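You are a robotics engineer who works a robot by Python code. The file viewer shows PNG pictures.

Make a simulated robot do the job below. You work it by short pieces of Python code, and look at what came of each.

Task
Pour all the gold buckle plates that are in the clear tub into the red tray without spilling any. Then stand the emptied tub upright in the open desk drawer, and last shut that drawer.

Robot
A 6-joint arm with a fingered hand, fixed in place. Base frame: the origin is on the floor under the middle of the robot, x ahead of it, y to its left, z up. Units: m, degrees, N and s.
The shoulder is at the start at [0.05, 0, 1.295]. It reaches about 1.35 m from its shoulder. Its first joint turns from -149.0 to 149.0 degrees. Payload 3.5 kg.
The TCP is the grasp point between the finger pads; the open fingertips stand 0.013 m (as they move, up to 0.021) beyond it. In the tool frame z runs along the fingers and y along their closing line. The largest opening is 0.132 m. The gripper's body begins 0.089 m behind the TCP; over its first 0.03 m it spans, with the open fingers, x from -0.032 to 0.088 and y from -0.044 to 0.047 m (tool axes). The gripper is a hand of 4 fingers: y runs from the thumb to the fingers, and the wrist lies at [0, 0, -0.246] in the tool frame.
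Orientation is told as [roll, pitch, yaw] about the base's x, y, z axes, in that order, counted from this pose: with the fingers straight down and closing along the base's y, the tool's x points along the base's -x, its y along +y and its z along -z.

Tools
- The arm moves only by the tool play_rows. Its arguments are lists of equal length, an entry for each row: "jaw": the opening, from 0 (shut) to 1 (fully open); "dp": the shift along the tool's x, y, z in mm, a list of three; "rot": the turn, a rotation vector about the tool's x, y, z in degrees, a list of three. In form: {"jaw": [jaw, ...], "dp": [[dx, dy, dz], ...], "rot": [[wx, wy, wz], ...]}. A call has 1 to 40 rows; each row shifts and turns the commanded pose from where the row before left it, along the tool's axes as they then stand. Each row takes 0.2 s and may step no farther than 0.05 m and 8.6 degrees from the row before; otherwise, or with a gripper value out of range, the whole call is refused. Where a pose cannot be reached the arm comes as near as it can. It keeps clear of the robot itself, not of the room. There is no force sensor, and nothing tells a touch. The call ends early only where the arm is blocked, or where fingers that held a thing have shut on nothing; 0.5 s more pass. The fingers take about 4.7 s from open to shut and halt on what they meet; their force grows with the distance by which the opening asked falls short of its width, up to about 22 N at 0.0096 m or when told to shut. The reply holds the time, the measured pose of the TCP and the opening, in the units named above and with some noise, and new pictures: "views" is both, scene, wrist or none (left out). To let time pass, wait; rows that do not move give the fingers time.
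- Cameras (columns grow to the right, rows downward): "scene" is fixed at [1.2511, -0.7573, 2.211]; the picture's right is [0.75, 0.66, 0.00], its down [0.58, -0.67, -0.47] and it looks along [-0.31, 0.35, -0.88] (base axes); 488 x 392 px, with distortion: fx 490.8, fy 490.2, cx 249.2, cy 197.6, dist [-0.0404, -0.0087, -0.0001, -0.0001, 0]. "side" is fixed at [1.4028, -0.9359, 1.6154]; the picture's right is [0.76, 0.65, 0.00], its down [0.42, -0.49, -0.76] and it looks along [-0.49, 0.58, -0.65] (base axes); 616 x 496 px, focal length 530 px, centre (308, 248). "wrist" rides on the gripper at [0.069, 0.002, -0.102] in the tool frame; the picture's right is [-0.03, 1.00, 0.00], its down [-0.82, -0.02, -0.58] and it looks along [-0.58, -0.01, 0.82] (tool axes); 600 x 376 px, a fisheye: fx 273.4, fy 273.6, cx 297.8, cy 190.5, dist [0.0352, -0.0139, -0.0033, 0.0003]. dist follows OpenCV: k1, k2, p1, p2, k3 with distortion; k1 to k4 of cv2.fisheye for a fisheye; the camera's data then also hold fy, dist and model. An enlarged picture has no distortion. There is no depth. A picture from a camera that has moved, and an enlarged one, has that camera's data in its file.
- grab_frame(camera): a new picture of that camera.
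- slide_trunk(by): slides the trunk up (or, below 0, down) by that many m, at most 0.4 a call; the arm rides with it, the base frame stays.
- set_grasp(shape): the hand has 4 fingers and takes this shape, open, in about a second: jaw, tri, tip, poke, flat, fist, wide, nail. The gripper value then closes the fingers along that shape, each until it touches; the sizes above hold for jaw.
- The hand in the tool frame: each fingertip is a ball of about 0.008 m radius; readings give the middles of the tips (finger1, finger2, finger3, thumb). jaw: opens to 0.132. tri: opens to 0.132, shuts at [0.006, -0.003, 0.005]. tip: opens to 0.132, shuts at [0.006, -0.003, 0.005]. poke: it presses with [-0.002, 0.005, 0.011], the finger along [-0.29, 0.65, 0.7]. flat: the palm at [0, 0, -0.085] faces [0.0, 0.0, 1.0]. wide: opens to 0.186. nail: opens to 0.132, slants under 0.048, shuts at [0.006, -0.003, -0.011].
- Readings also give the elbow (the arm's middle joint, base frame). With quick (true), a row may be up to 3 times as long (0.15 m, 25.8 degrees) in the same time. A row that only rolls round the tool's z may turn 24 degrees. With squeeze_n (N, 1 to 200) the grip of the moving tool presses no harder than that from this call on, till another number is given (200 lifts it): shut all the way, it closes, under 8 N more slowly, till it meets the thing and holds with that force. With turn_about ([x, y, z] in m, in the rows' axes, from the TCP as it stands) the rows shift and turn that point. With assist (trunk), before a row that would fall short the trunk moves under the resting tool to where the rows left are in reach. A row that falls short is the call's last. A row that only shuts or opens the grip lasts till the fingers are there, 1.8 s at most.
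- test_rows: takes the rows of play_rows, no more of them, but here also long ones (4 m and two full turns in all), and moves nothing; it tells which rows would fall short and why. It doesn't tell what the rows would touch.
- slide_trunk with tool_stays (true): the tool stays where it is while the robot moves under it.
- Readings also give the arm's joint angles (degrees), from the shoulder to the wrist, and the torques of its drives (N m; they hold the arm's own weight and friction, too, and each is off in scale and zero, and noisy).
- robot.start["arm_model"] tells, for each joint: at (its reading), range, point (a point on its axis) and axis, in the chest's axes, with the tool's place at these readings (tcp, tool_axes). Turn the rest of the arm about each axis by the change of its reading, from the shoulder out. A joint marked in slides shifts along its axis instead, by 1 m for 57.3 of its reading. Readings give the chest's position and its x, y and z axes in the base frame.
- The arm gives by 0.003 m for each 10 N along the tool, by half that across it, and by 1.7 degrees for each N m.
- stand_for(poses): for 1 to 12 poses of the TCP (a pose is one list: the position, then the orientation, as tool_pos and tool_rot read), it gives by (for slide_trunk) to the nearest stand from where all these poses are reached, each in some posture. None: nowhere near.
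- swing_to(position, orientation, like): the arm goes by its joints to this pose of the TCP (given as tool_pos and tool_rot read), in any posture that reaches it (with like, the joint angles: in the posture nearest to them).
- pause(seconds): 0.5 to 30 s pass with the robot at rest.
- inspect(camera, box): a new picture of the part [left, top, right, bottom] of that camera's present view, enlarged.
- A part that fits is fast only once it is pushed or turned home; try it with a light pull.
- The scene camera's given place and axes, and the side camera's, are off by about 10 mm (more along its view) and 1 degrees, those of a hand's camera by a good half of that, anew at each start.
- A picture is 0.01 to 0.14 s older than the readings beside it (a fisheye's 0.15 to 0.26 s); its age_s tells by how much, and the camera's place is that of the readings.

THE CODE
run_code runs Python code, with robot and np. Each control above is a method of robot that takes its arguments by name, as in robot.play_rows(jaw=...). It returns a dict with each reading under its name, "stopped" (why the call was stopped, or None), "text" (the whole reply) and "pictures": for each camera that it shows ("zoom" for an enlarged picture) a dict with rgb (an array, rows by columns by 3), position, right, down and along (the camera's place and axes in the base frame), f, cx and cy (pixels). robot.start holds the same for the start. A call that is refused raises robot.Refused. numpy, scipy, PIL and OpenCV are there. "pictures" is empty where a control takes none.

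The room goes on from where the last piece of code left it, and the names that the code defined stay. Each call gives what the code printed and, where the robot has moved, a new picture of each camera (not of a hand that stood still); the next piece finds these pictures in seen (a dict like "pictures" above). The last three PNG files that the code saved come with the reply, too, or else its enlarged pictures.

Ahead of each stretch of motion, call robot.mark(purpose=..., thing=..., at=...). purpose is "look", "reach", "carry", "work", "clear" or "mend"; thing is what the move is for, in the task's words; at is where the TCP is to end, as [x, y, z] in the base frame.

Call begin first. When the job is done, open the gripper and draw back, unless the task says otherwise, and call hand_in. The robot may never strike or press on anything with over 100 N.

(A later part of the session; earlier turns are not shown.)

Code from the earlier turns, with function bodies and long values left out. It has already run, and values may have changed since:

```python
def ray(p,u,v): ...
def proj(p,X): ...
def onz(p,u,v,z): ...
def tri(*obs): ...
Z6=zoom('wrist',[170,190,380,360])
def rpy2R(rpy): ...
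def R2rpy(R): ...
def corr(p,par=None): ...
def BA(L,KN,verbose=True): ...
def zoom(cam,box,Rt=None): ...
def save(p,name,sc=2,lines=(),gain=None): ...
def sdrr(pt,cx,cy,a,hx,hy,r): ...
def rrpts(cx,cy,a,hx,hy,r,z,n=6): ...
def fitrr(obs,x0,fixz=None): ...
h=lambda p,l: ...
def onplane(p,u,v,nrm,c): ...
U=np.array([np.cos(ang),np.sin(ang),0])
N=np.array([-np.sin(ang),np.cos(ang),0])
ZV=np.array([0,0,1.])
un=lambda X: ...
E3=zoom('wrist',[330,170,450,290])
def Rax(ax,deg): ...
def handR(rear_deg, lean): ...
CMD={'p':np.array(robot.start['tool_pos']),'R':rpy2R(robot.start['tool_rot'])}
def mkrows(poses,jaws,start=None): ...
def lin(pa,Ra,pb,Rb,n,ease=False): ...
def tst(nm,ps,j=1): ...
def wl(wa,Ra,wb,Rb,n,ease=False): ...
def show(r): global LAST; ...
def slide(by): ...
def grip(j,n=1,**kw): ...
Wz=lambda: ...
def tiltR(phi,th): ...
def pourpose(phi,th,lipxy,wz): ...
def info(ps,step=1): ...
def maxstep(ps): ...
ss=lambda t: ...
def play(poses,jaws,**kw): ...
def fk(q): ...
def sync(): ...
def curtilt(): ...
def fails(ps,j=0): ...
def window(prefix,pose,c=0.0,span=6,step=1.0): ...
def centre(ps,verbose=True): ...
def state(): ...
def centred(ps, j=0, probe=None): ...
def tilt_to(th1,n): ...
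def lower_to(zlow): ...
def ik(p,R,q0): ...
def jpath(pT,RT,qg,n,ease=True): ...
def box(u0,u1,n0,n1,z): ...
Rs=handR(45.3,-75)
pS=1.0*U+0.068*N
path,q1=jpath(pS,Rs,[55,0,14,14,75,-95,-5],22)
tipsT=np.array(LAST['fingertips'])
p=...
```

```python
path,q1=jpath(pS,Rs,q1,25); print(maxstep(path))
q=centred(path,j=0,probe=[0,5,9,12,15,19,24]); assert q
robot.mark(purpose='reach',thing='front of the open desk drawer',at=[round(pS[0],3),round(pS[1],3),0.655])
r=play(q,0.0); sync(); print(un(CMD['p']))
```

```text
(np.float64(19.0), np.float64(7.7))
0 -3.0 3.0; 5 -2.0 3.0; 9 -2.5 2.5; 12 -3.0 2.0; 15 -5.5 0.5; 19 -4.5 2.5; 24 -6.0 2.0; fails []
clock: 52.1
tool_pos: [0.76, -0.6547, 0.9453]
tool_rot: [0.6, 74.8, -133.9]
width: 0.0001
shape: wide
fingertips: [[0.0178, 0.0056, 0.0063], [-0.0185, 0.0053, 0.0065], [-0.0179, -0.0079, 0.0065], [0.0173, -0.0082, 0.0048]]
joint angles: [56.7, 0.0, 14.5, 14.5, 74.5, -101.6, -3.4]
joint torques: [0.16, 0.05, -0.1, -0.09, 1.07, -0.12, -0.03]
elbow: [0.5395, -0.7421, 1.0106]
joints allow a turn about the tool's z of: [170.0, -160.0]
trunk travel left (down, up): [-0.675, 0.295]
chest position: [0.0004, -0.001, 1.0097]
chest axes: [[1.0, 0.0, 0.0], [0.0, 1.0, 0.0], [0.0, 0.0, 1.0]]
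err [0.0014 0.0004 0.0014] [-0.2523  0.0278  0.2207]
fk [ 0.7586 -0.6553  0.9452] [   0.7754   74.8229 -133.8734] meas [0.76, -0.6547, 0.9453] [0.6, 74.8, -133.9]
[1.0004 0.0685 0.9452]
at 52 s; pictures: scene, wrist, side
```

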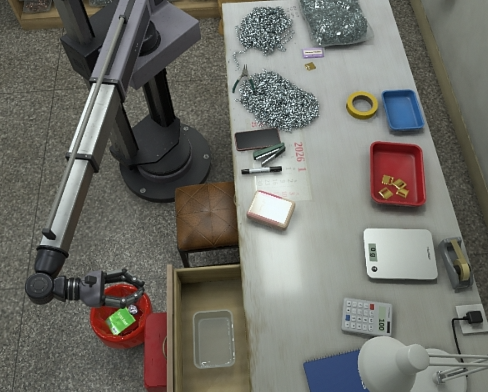

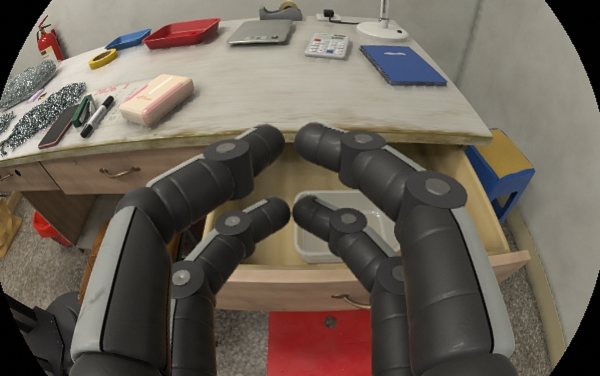

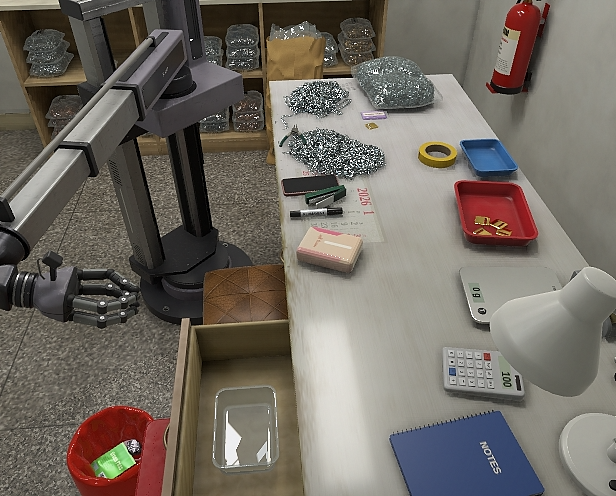

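```python
Rt=rpy2R(LAST['tool_rot'])
M1=zoom('wrist',[40,130,190,220],Rt); M2=zoom('wrist',[200,250,400,340],Rt)
```

```text
at 52 s; pictures: 1073_zoom.png, 1074_zoom.png
```

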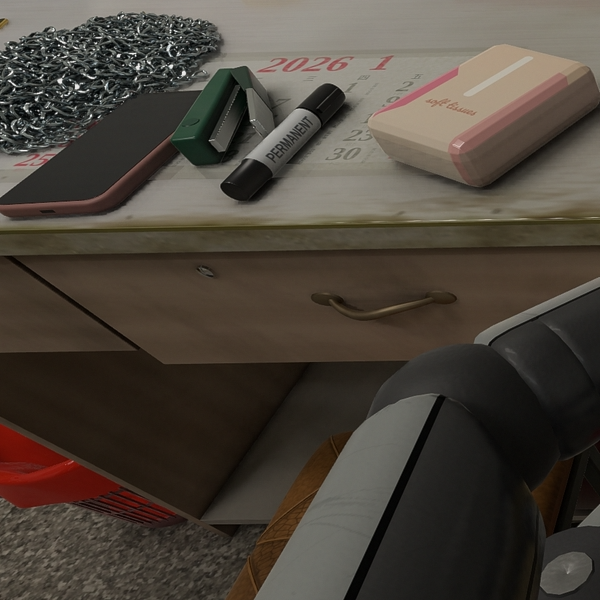

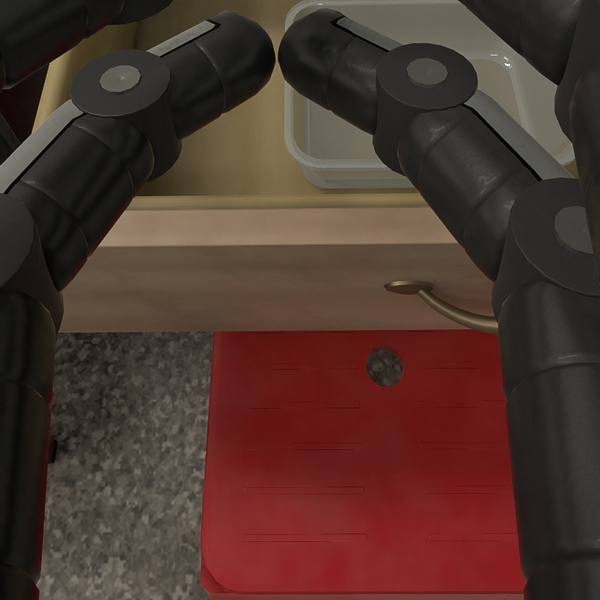

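```python
X,e=tri((corr(M1),443,297),(corr(E3),366,293)); print('neighbour post',un(X),e)
print('rosette edge',un(onplane(M2,385,287,N,0.1113)),'post',un(onplane(M2,420,288,N,0.1113)))
ft=un(onz(corr(M2),300,244,0.7255)); print('front top',ft,'bottom',un(onplane(M2,300,330,N,0.1113)))
print('stool hole',un(tri((corr(M2),384,367),(corr(Z6),252,118))[0]))
assert ft[1]>0.10
robot.mark(purpose='reach',thing='front of the open desk drawer',at=[round(pS[0],3),round(pS[1],3),0.655])
r=slide(-0.29); sync(); print(un(CMD['p']))
```

```text
neighbour post [0.6552 0.3591 0.6721] [0.001, 0.001]
rosette edge [1.042  0.1113 0.6505] post [1.0605 0.1113 0.6481]
front top [0.9984 0.1066 0.7255] bottom [0.9969 0.1113 0.5718]
stool hole [1.056  0.1139 0.4677]
clock: 55.7
tool_pos: [0.7599, -0.6542, 0.654]
tool_rot: [0.7, 74.8, -133.8]
width: 0.0002
shape: wide
fingertips: [[0.0185, 0.0052, 0.0054], [-0.0179, 0.0059, 0.0045], [-0.0177, -0.0066, 0.0042], [0.0173, -0.0082, 0.0048]]
joint angles: [56.6, 0.0, 14.5, 14.5, 74.5, -101.6, -3.4]
joint torques: [0.03, 0.06, 0.24, 0.23, 1.04, -0.08, 0.01]
elbow: [0.5362, -0.7418, 0.7185]
trunk travel left (down, up): [-0.385, 0.585]
chest position: [0.0004, -0.0008, 0.7204]
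chest axes: [[1.0, 0.0, 0.0], [0.0, 1.0, 0.0], [0.0, 0.0, 1.0]]
fk [ 0.7597 -0.654   0.6559] [   0.7754   74.8229 -133.7734] meas [0.7599, -0.6542, 0.654] [0.7, 74.8, -133.8]
[1.0002 0.0695 0.6549]
at 56 s; pictures: scene, wrist, side
```

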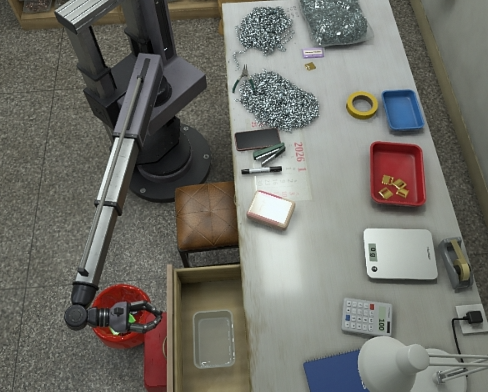

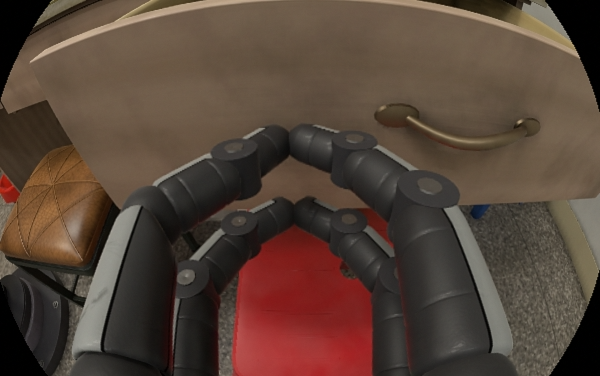

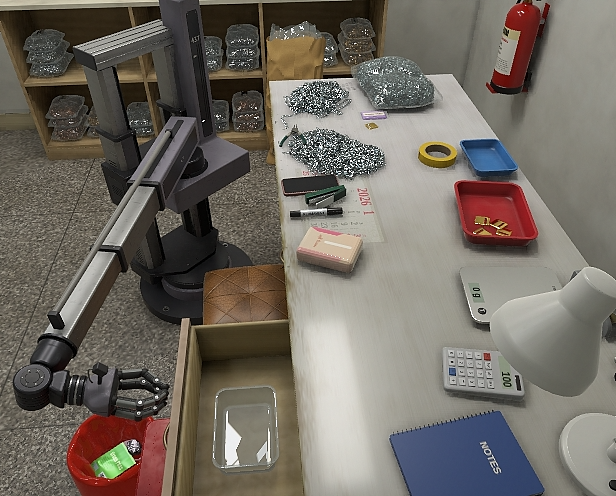

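```python
N0=seen['wrist']; N0['cam']='wrist'; N0['Rt']=rpy2R(LAST['tool_rot'])
pa=CMD['p'].copy(); pb=0.998*U+0.340*N+pa[2]*ZV
ps=lin(pa,CMD['R'],pb,CMD['R'],24,True); print(maxstep(ps))
q=centred(ps,probe=[0,6,11,16,23]); assert q
robot.mark(purpose='work',thing='shut the desk drawer',at=pb.round(3).tolist())
r=play(q,0.0); sync(); print(un(CMD['p']))
Rt=rpy2R(LAST['tool_rot'])
H1=zoom('wrist',[0,20,200,230],Rt); H2=zoom('side',[200,290,400,450])
```

```text
(np.float64(16.9), np.float64(0.0))
0 -4.0 3.0; 6 -3.5 4.5; 11 -3.5 3.5; 16 -6.0 2.0; 23 -5.0 2.0; fails []
clock: 60.7
tool_pos: [0.9466, -0.4651, 0.6569]
tool_rot: [0.6, 74.9, -134.3]
width: 0.0
shape: wide
fingertips: [[0.0192, 0.0042, 0.0053], [-0.0178, 0.0043, 0.0057], [-0.0176, -0.0065, 0.0051], [0.0174, -0.0054, 0.0049]]
joint angles: [41.0, 0.0, 13.9, 13.9, 74.9, -86.3, 0.8]
joint torques: [-7.98, 0.04, -2.7, -2.67, 1.28, -0.6, -0.04]
elbow: [0.7016, -0.5685, 0.7176]
joints allow a turn about the tool's z of: [170.0, -170.0]
trunk travel left (down, up): [-0.385, 0.585]
chest position: [0.0003, -0.001, 0.7209]
chest axes: [[1.0, 0.0, 0.0002], [0.0, 1.0, 0.0003], [-0.0002, -0.0003, 1.0]]
err [-0.0019 -0.0048  0.0035] [ 0.0887 -0.0357 -0.3804]
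fk [ 0.9462 -0.4646  0.6568] [   0.7413   74.9309 -134.0662] meas [0.9466, -0.4651, 0.6569] [0.6, 74.9, -134.3]
[0.9997 0.3353 0.6569]
at 61 s; pictures: scene, wrist, side, 1144_zoom.png, 1145_zoom.png
```

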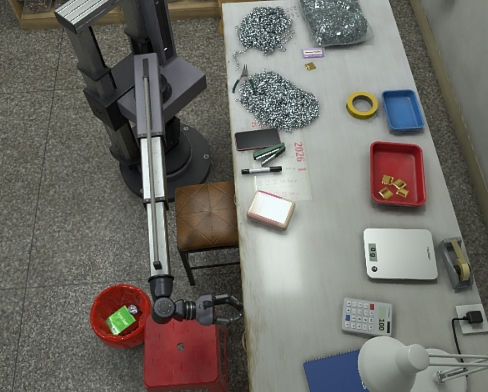

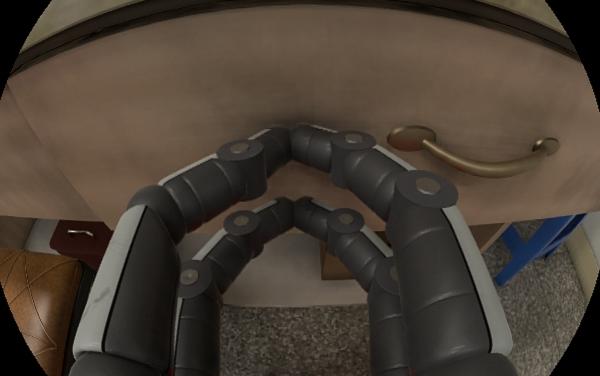

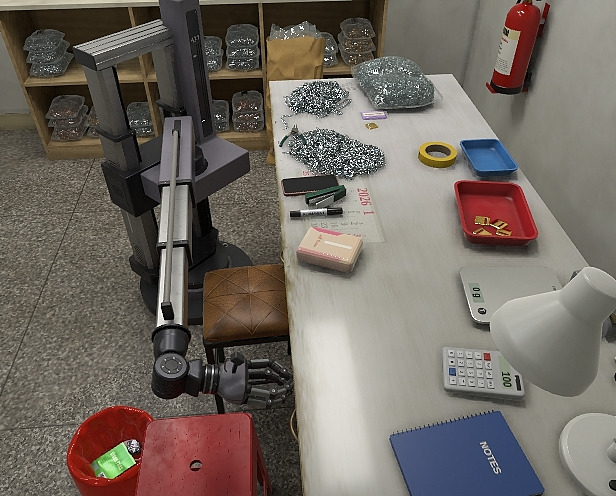

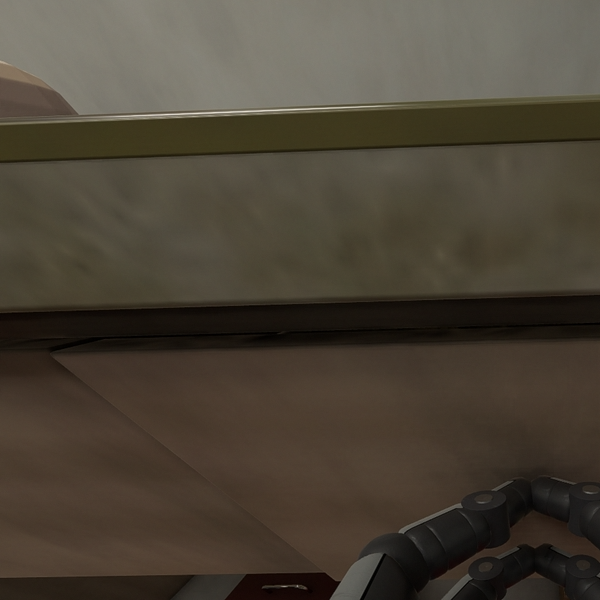

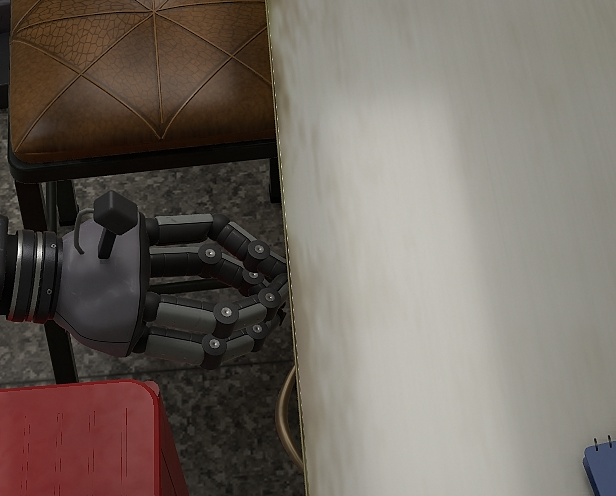

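```python
O1=zoom('wrist',[0,55,50,115],Rt); O2=zoom('wrist',[60,190,130,250],Rt)
save(O1,'o1.png',1.5,gain=(0,2.5)); save(O2,'o2.png',1.5,gain=(20,2.2))
c=corr(H1)
print('this top',un(onz(c,51,354,0.7255)),un(onz(c,500,339,0.7255)),'neigh top',un(onz(c,20,351,0.7255)),'neigh bottom',un(onz(c,100,577,0.586)),un(onz(c,300,573,0.586)))
```

```text
this top [0.8704 0.3408 0.7255] [0.9891 0.3452 0.7255] neigh top [0.8571 0.3446 0.7255] neigh bottom [0.67   0.3608 0.586 ] [0.8201 0.3609 0.586 ]
at 61 s; pictures: o1.png, o2.png
```

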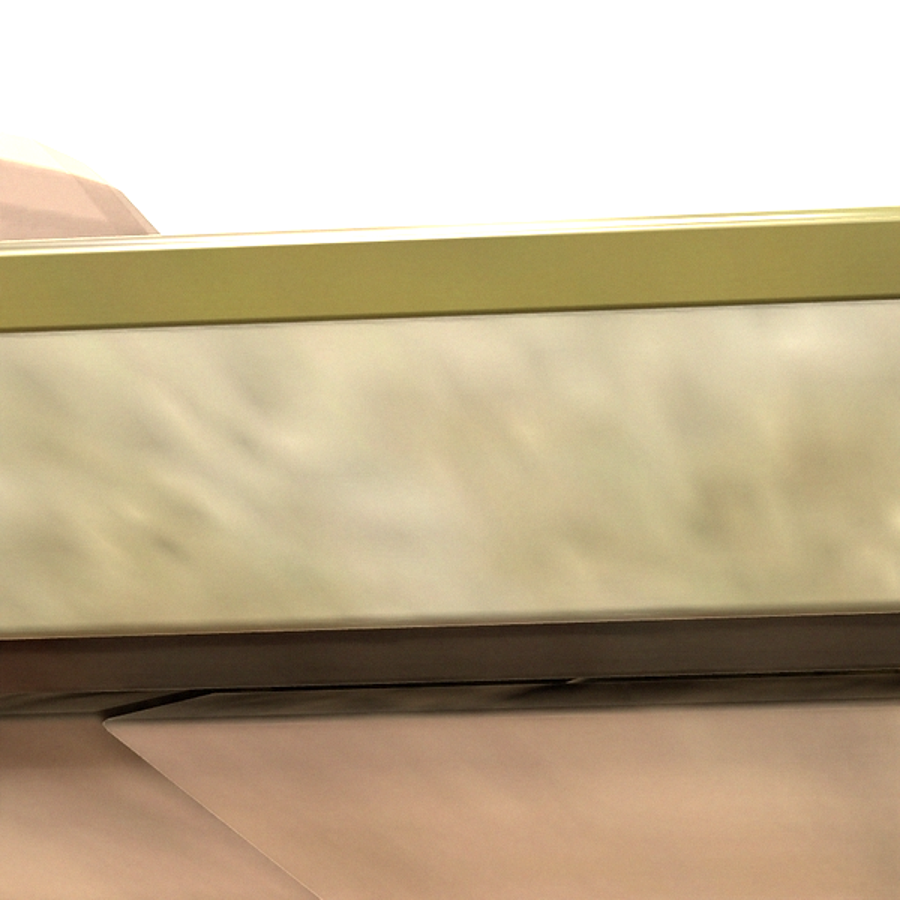

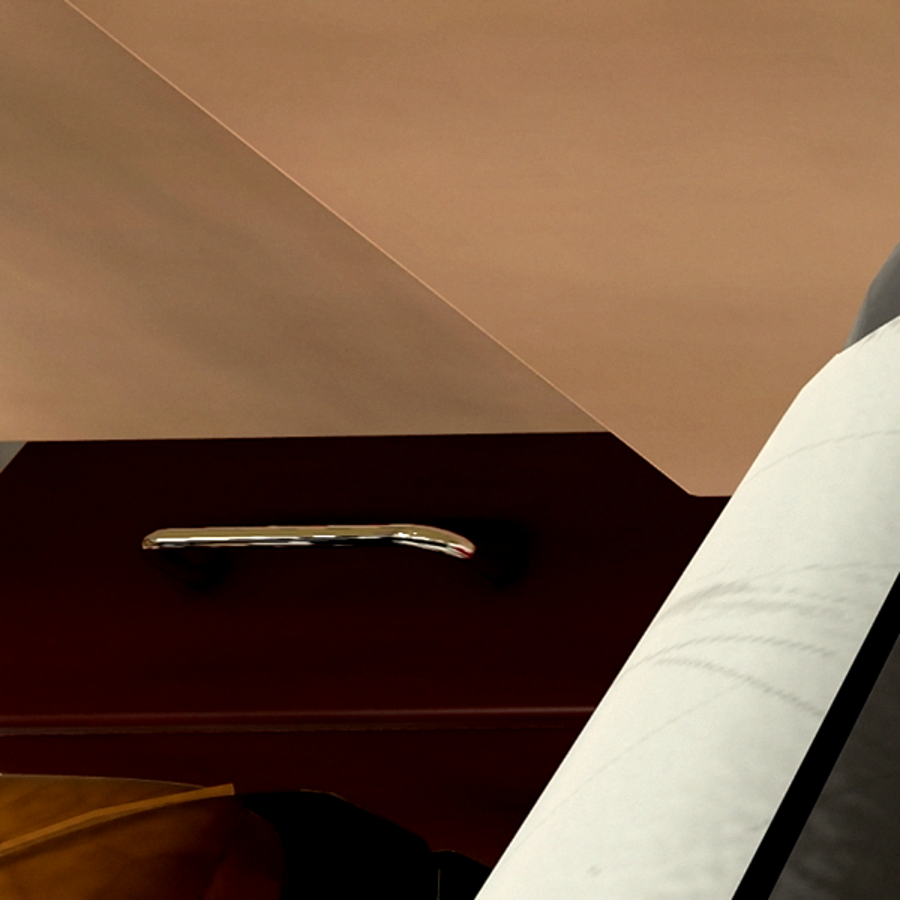

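```python
c=corr(O2); a=un(onz(c,692/1.5,495/1.5,0.586)); b=un(onz(c,610/1.5,432/1.5,0.586)); print(a,b,b-a)
gap=b[1]-a[1]; assert 0.003<gap<0.016
pa=CMD['p'].copy(); pb=pa+N*(gap+0.002)
q=centred(lin(pa,CMD['R'],pb,CMD['R'],4),probe=[0,3]); assert q
robot.mark(purpose='work',thing='shut the desk drawer',at=pb.round(3).tolist())
r=play(q,0.0); sync(); print(un(CMD['p']))
Rt=rpy2R(LAST['tool_rot'])
O1=zoom('wrist',[0,55,50,115],Rt); O2=zoom('wrist',[60,190,130,250],Rt)
save(O1,'o1.png',1.5,gain=(0,2.5)); save(O2,'o2.png',1.5,gain=(20,2.2))
```

```text
[0.8506 0.3537 0.586 ] [0.8386 0.3611 0.586 ] [-0.012   0.0074  0.    ]
0 -3.0 4.0; 3 -2.5 4.5; fails []
clock: 61.7
tool_pos: [0.9495, -0.4622, 0.6567]
tool_rot: [0.6, 75.0, -134.2]
width: 0.0
shape: wide
fingertips: [[0.0192, 0.0042, 0.0053], [-0.0178, 0.0043, 0.0057], [-0.0176, -0.0065, 0.0051], [0.0174, -0.0054, 0.0049]]
joint angles: [40.7, 0.0, 13.9, 13.9, 75.0, -86.0, 0.9]
joint torques: [-16.72, 0.05, 0.49, 0.29, 2.83, -0.19, -0.04]
elbow: [0.7055, -0.5652, 0.7205]
joints allow a turn about the tool's z of: [170.0, -170.0]
trunk travel left (down, up): [-0.385, 0.585]
chest position: [0.0002, -0.0013, 0.7208]
chest axes: [[1.0, -0.0001, 0.0003], [0.0001, 1.0, 0.0008], [-0.0003, -0.0008, 1.0]]
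err [-0.0035 -0.004  -0.0012] [ 0.0734 -0.0458  0.0514]
fk [ 0.9496 -0.4608  0.6572] [   0.6468   75.0364 -134.1732] meas [0.9495, -0.4622, 0.6567] [0.6, 75.0, -134.2]
[0.9995 0.3399 0.6569]
at 62 s; pictures: scene, wrist, side, o1.png, o2.png
```

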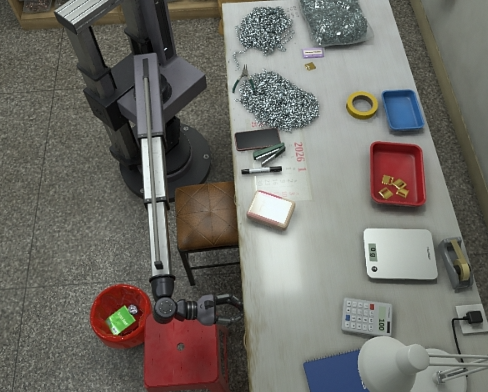

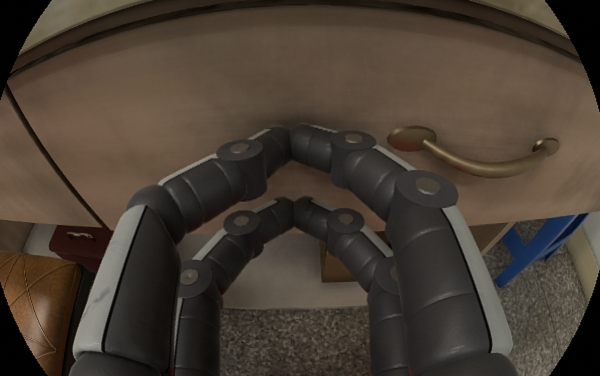

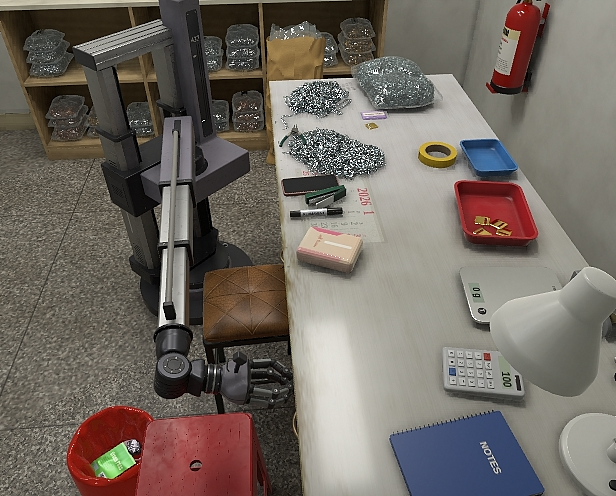

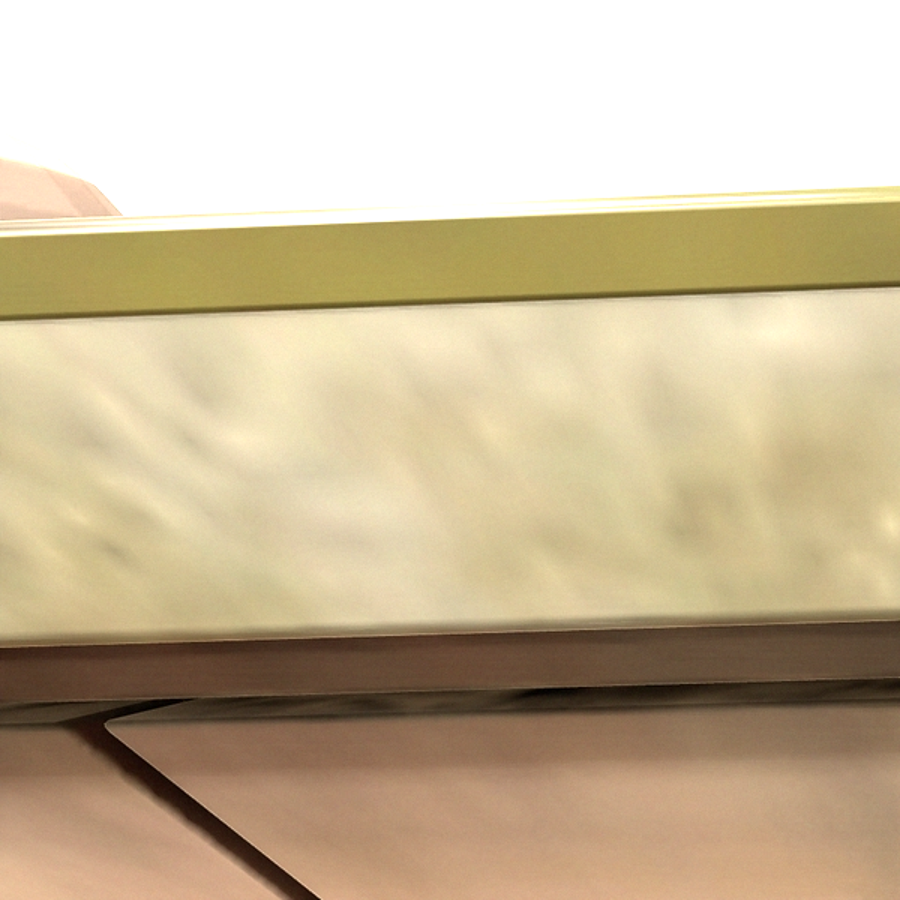

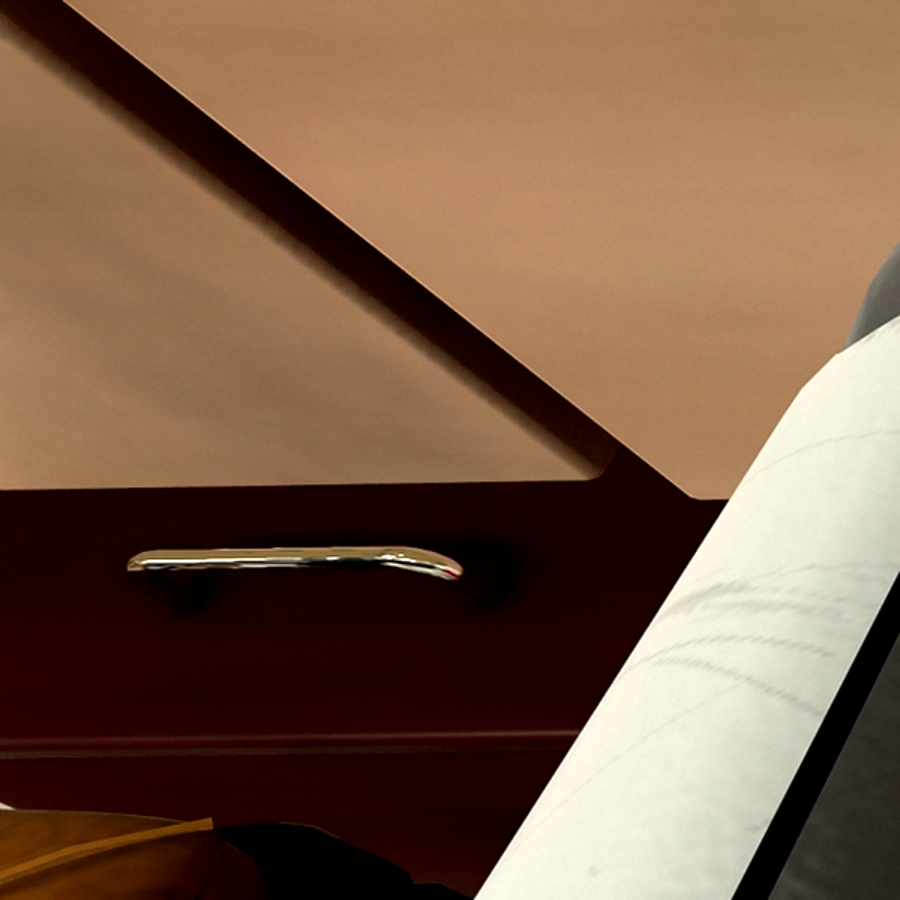

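```python
pa=CMD['p'].copy(); pb=pa-N*0.17
ps=lin(pa,CMD['R'],pb,CMD['R'],14,True)
q=centred(ps,probe=[0,5,9,13]); assert q
robot.mark(purpose='clear',thing='shut desk drawer',at=pb.round(3).tolist())
r=play(q+[q[-1]],[0.0]*3+[0.72]*12); sync(); print(un(CMD['p']))
Rt=rpy2R(LAST['tool_rot'])
O1=zoom('wrist',[60,0,330,150],Rt); H2=zoom('scene',[350,130,450,220])
```

```text
0 -4.0 3.0; 5 -2.5 4.5; 9 -4.0 4.0; 13 -5.0 2.0; fails []
clock: 65.5
tool_pos: [0.8354, -0.5747, 0.6551]
tool_rot: [0.7, 74.5, -133.8]
width: 0.1323
shape: wide
fingertips: [[0.0176, 0.0742, 0.0052], [-0.0182, 0.0745, 0.0047], [-0.0183, -0.0753, 0.0055], [0.0178, -0.0755, 0.0053]]
joint angles: [50.3, 0.0, 14.0, 14.0, 74.5, -95.5, -1.7]
joint torques: [0.0, 0.05, -0.2, -0.19, 1.0, 0.05, 0.01]
elbow: [0.605, -0.6686, 0.721]
joints allow a turn about the tool's z of: [170.0, -170.0]
trunk travel left (down, up): [-0.385, 0.585]
chest position: [0.0004, -0.0008, 0.7209]
chest axes: [[1.0, 0.0, 0.0], [0.0, 1.0, 0.0], [0.0, 0.0, 1.0]]
err [ 0.0054  0.0076 -0.0003] [-0.3868  0.3454  0.3127]
fk [ 0.8355 -0.5763  0.6553] [   0.6503   74.5721 -133.9212] meas [0.8354, -0.5747, 0.6551] [0.7, 74.5, -133.8]
[0.9987 0.1786 0.6552]
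at 66 s; pictures: scene, wrist, side, 1234_zoom.png, 1235_zoom.png
```

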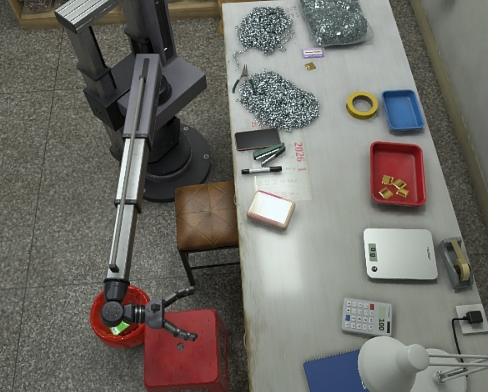

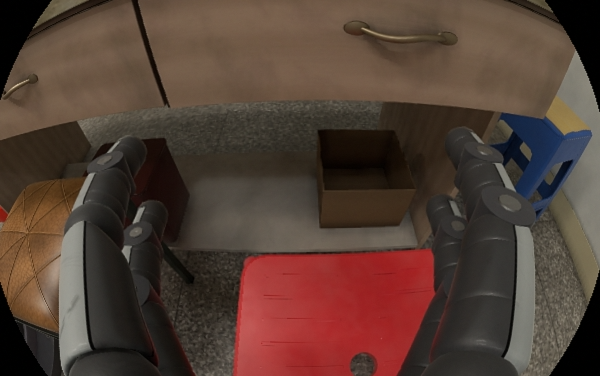

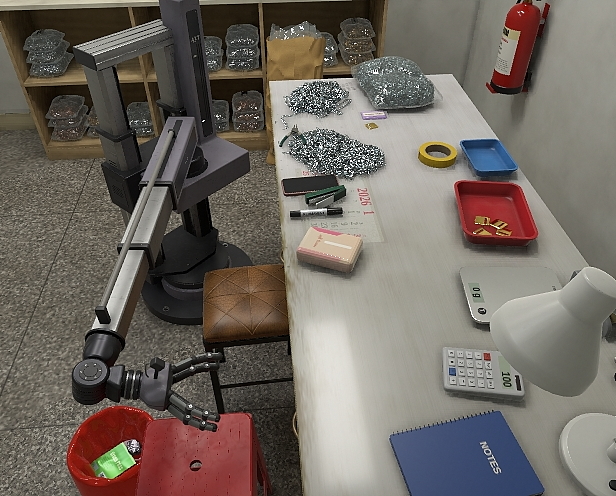

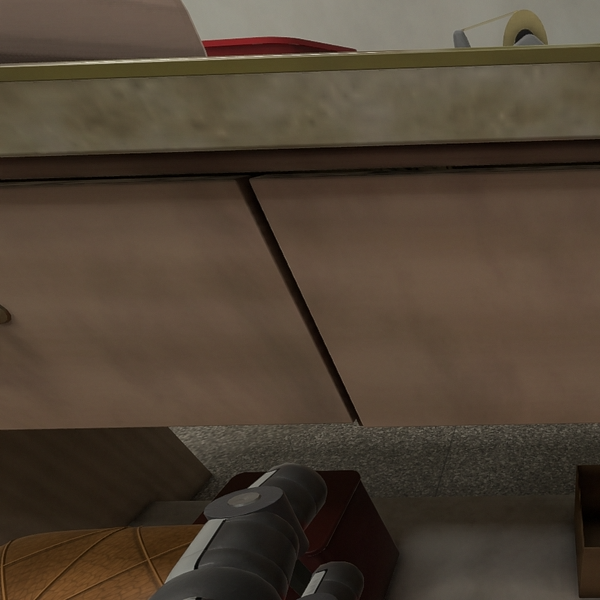

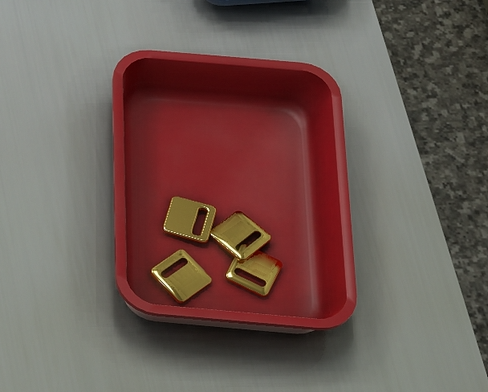

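```python
O3=zoom('wrist',[140,80,195,130],Rt); O4=zoom('wrist',[110,0,165,30],Rt)
save(O3,'o3.png',1.5,gain=(10,2.2)); save(O4,'o4.png',1.5,gain=(0,2.5))
c=corr(O3); X=0.85*U+0.357*N+0.586*ZV
print((proj(c,X-0.001*N)-proj(c,X))*1.5,(proj(c,X-0.001*ZV)-proj(c,X))*1.5)
c=corr(O2); print((proj(c,X-0.001*N)-proj(c,X))*1.5,(proj(c,X-0.001*ZV)-proj(c,X))*1.5)
```

```text
[[-3.6178  6.2761]] [[ 4.6918 10.033 ]]
[[-5.2967  9.1401]] [[6.6163 5.2179]]
at 66 s; pictures: o3.png, o4.png
```

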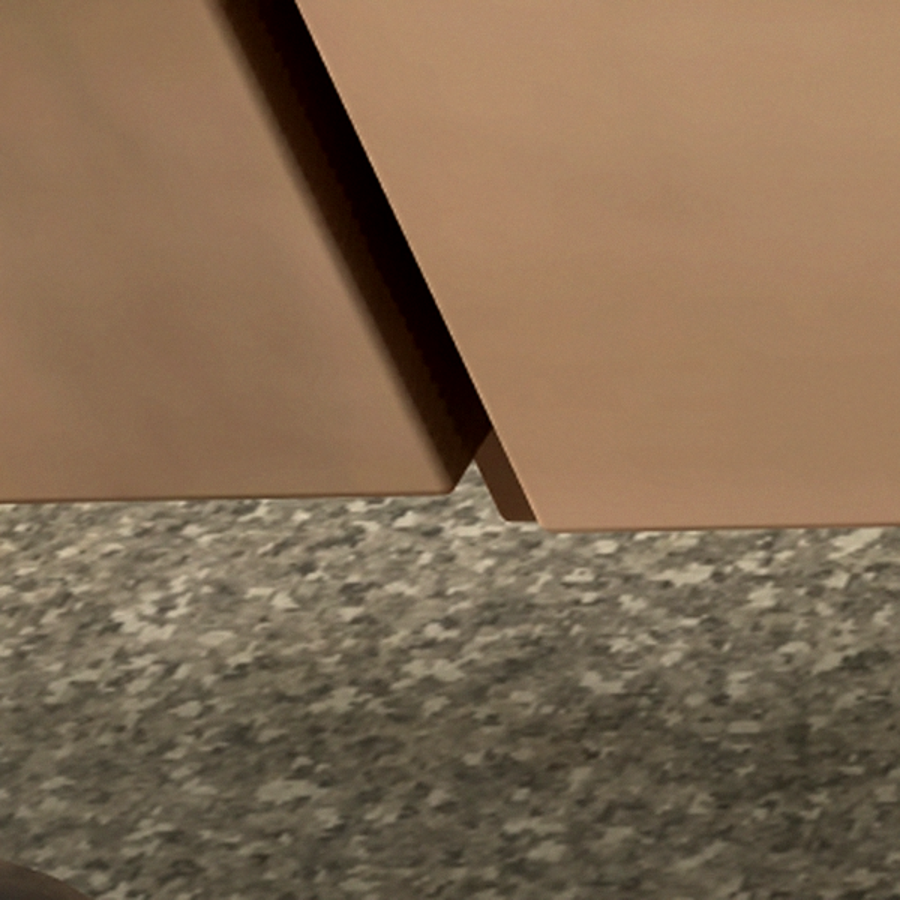

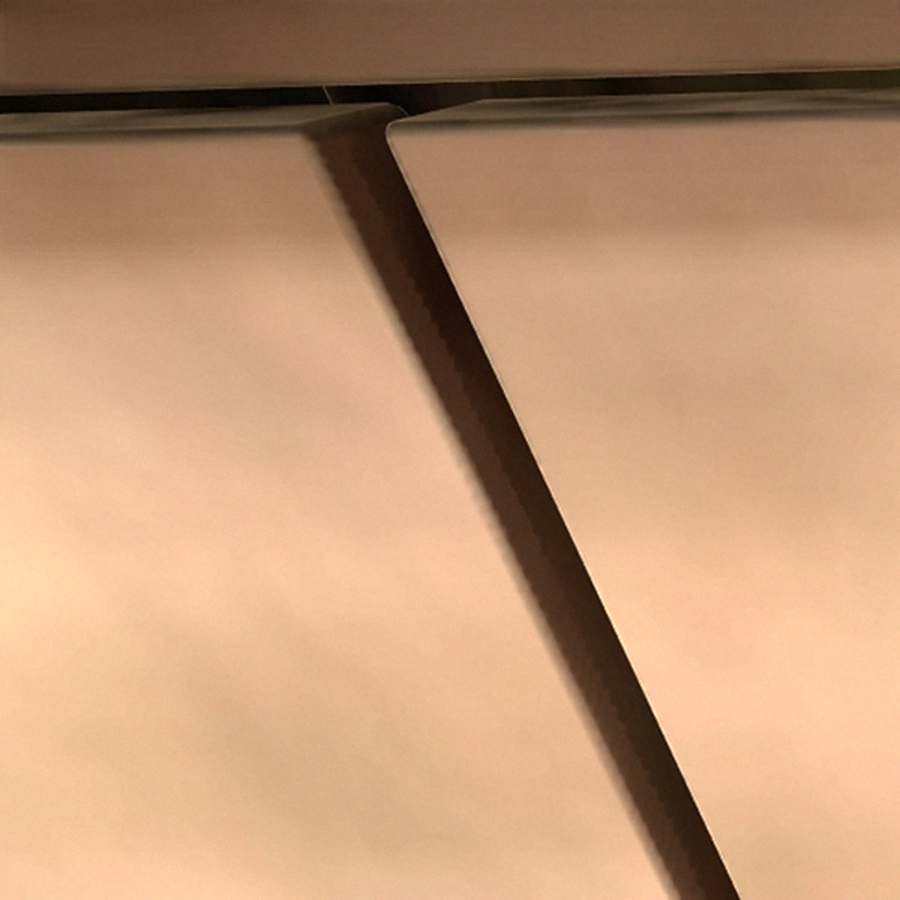

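Request:
hand_in()

```text
Handed in.
```

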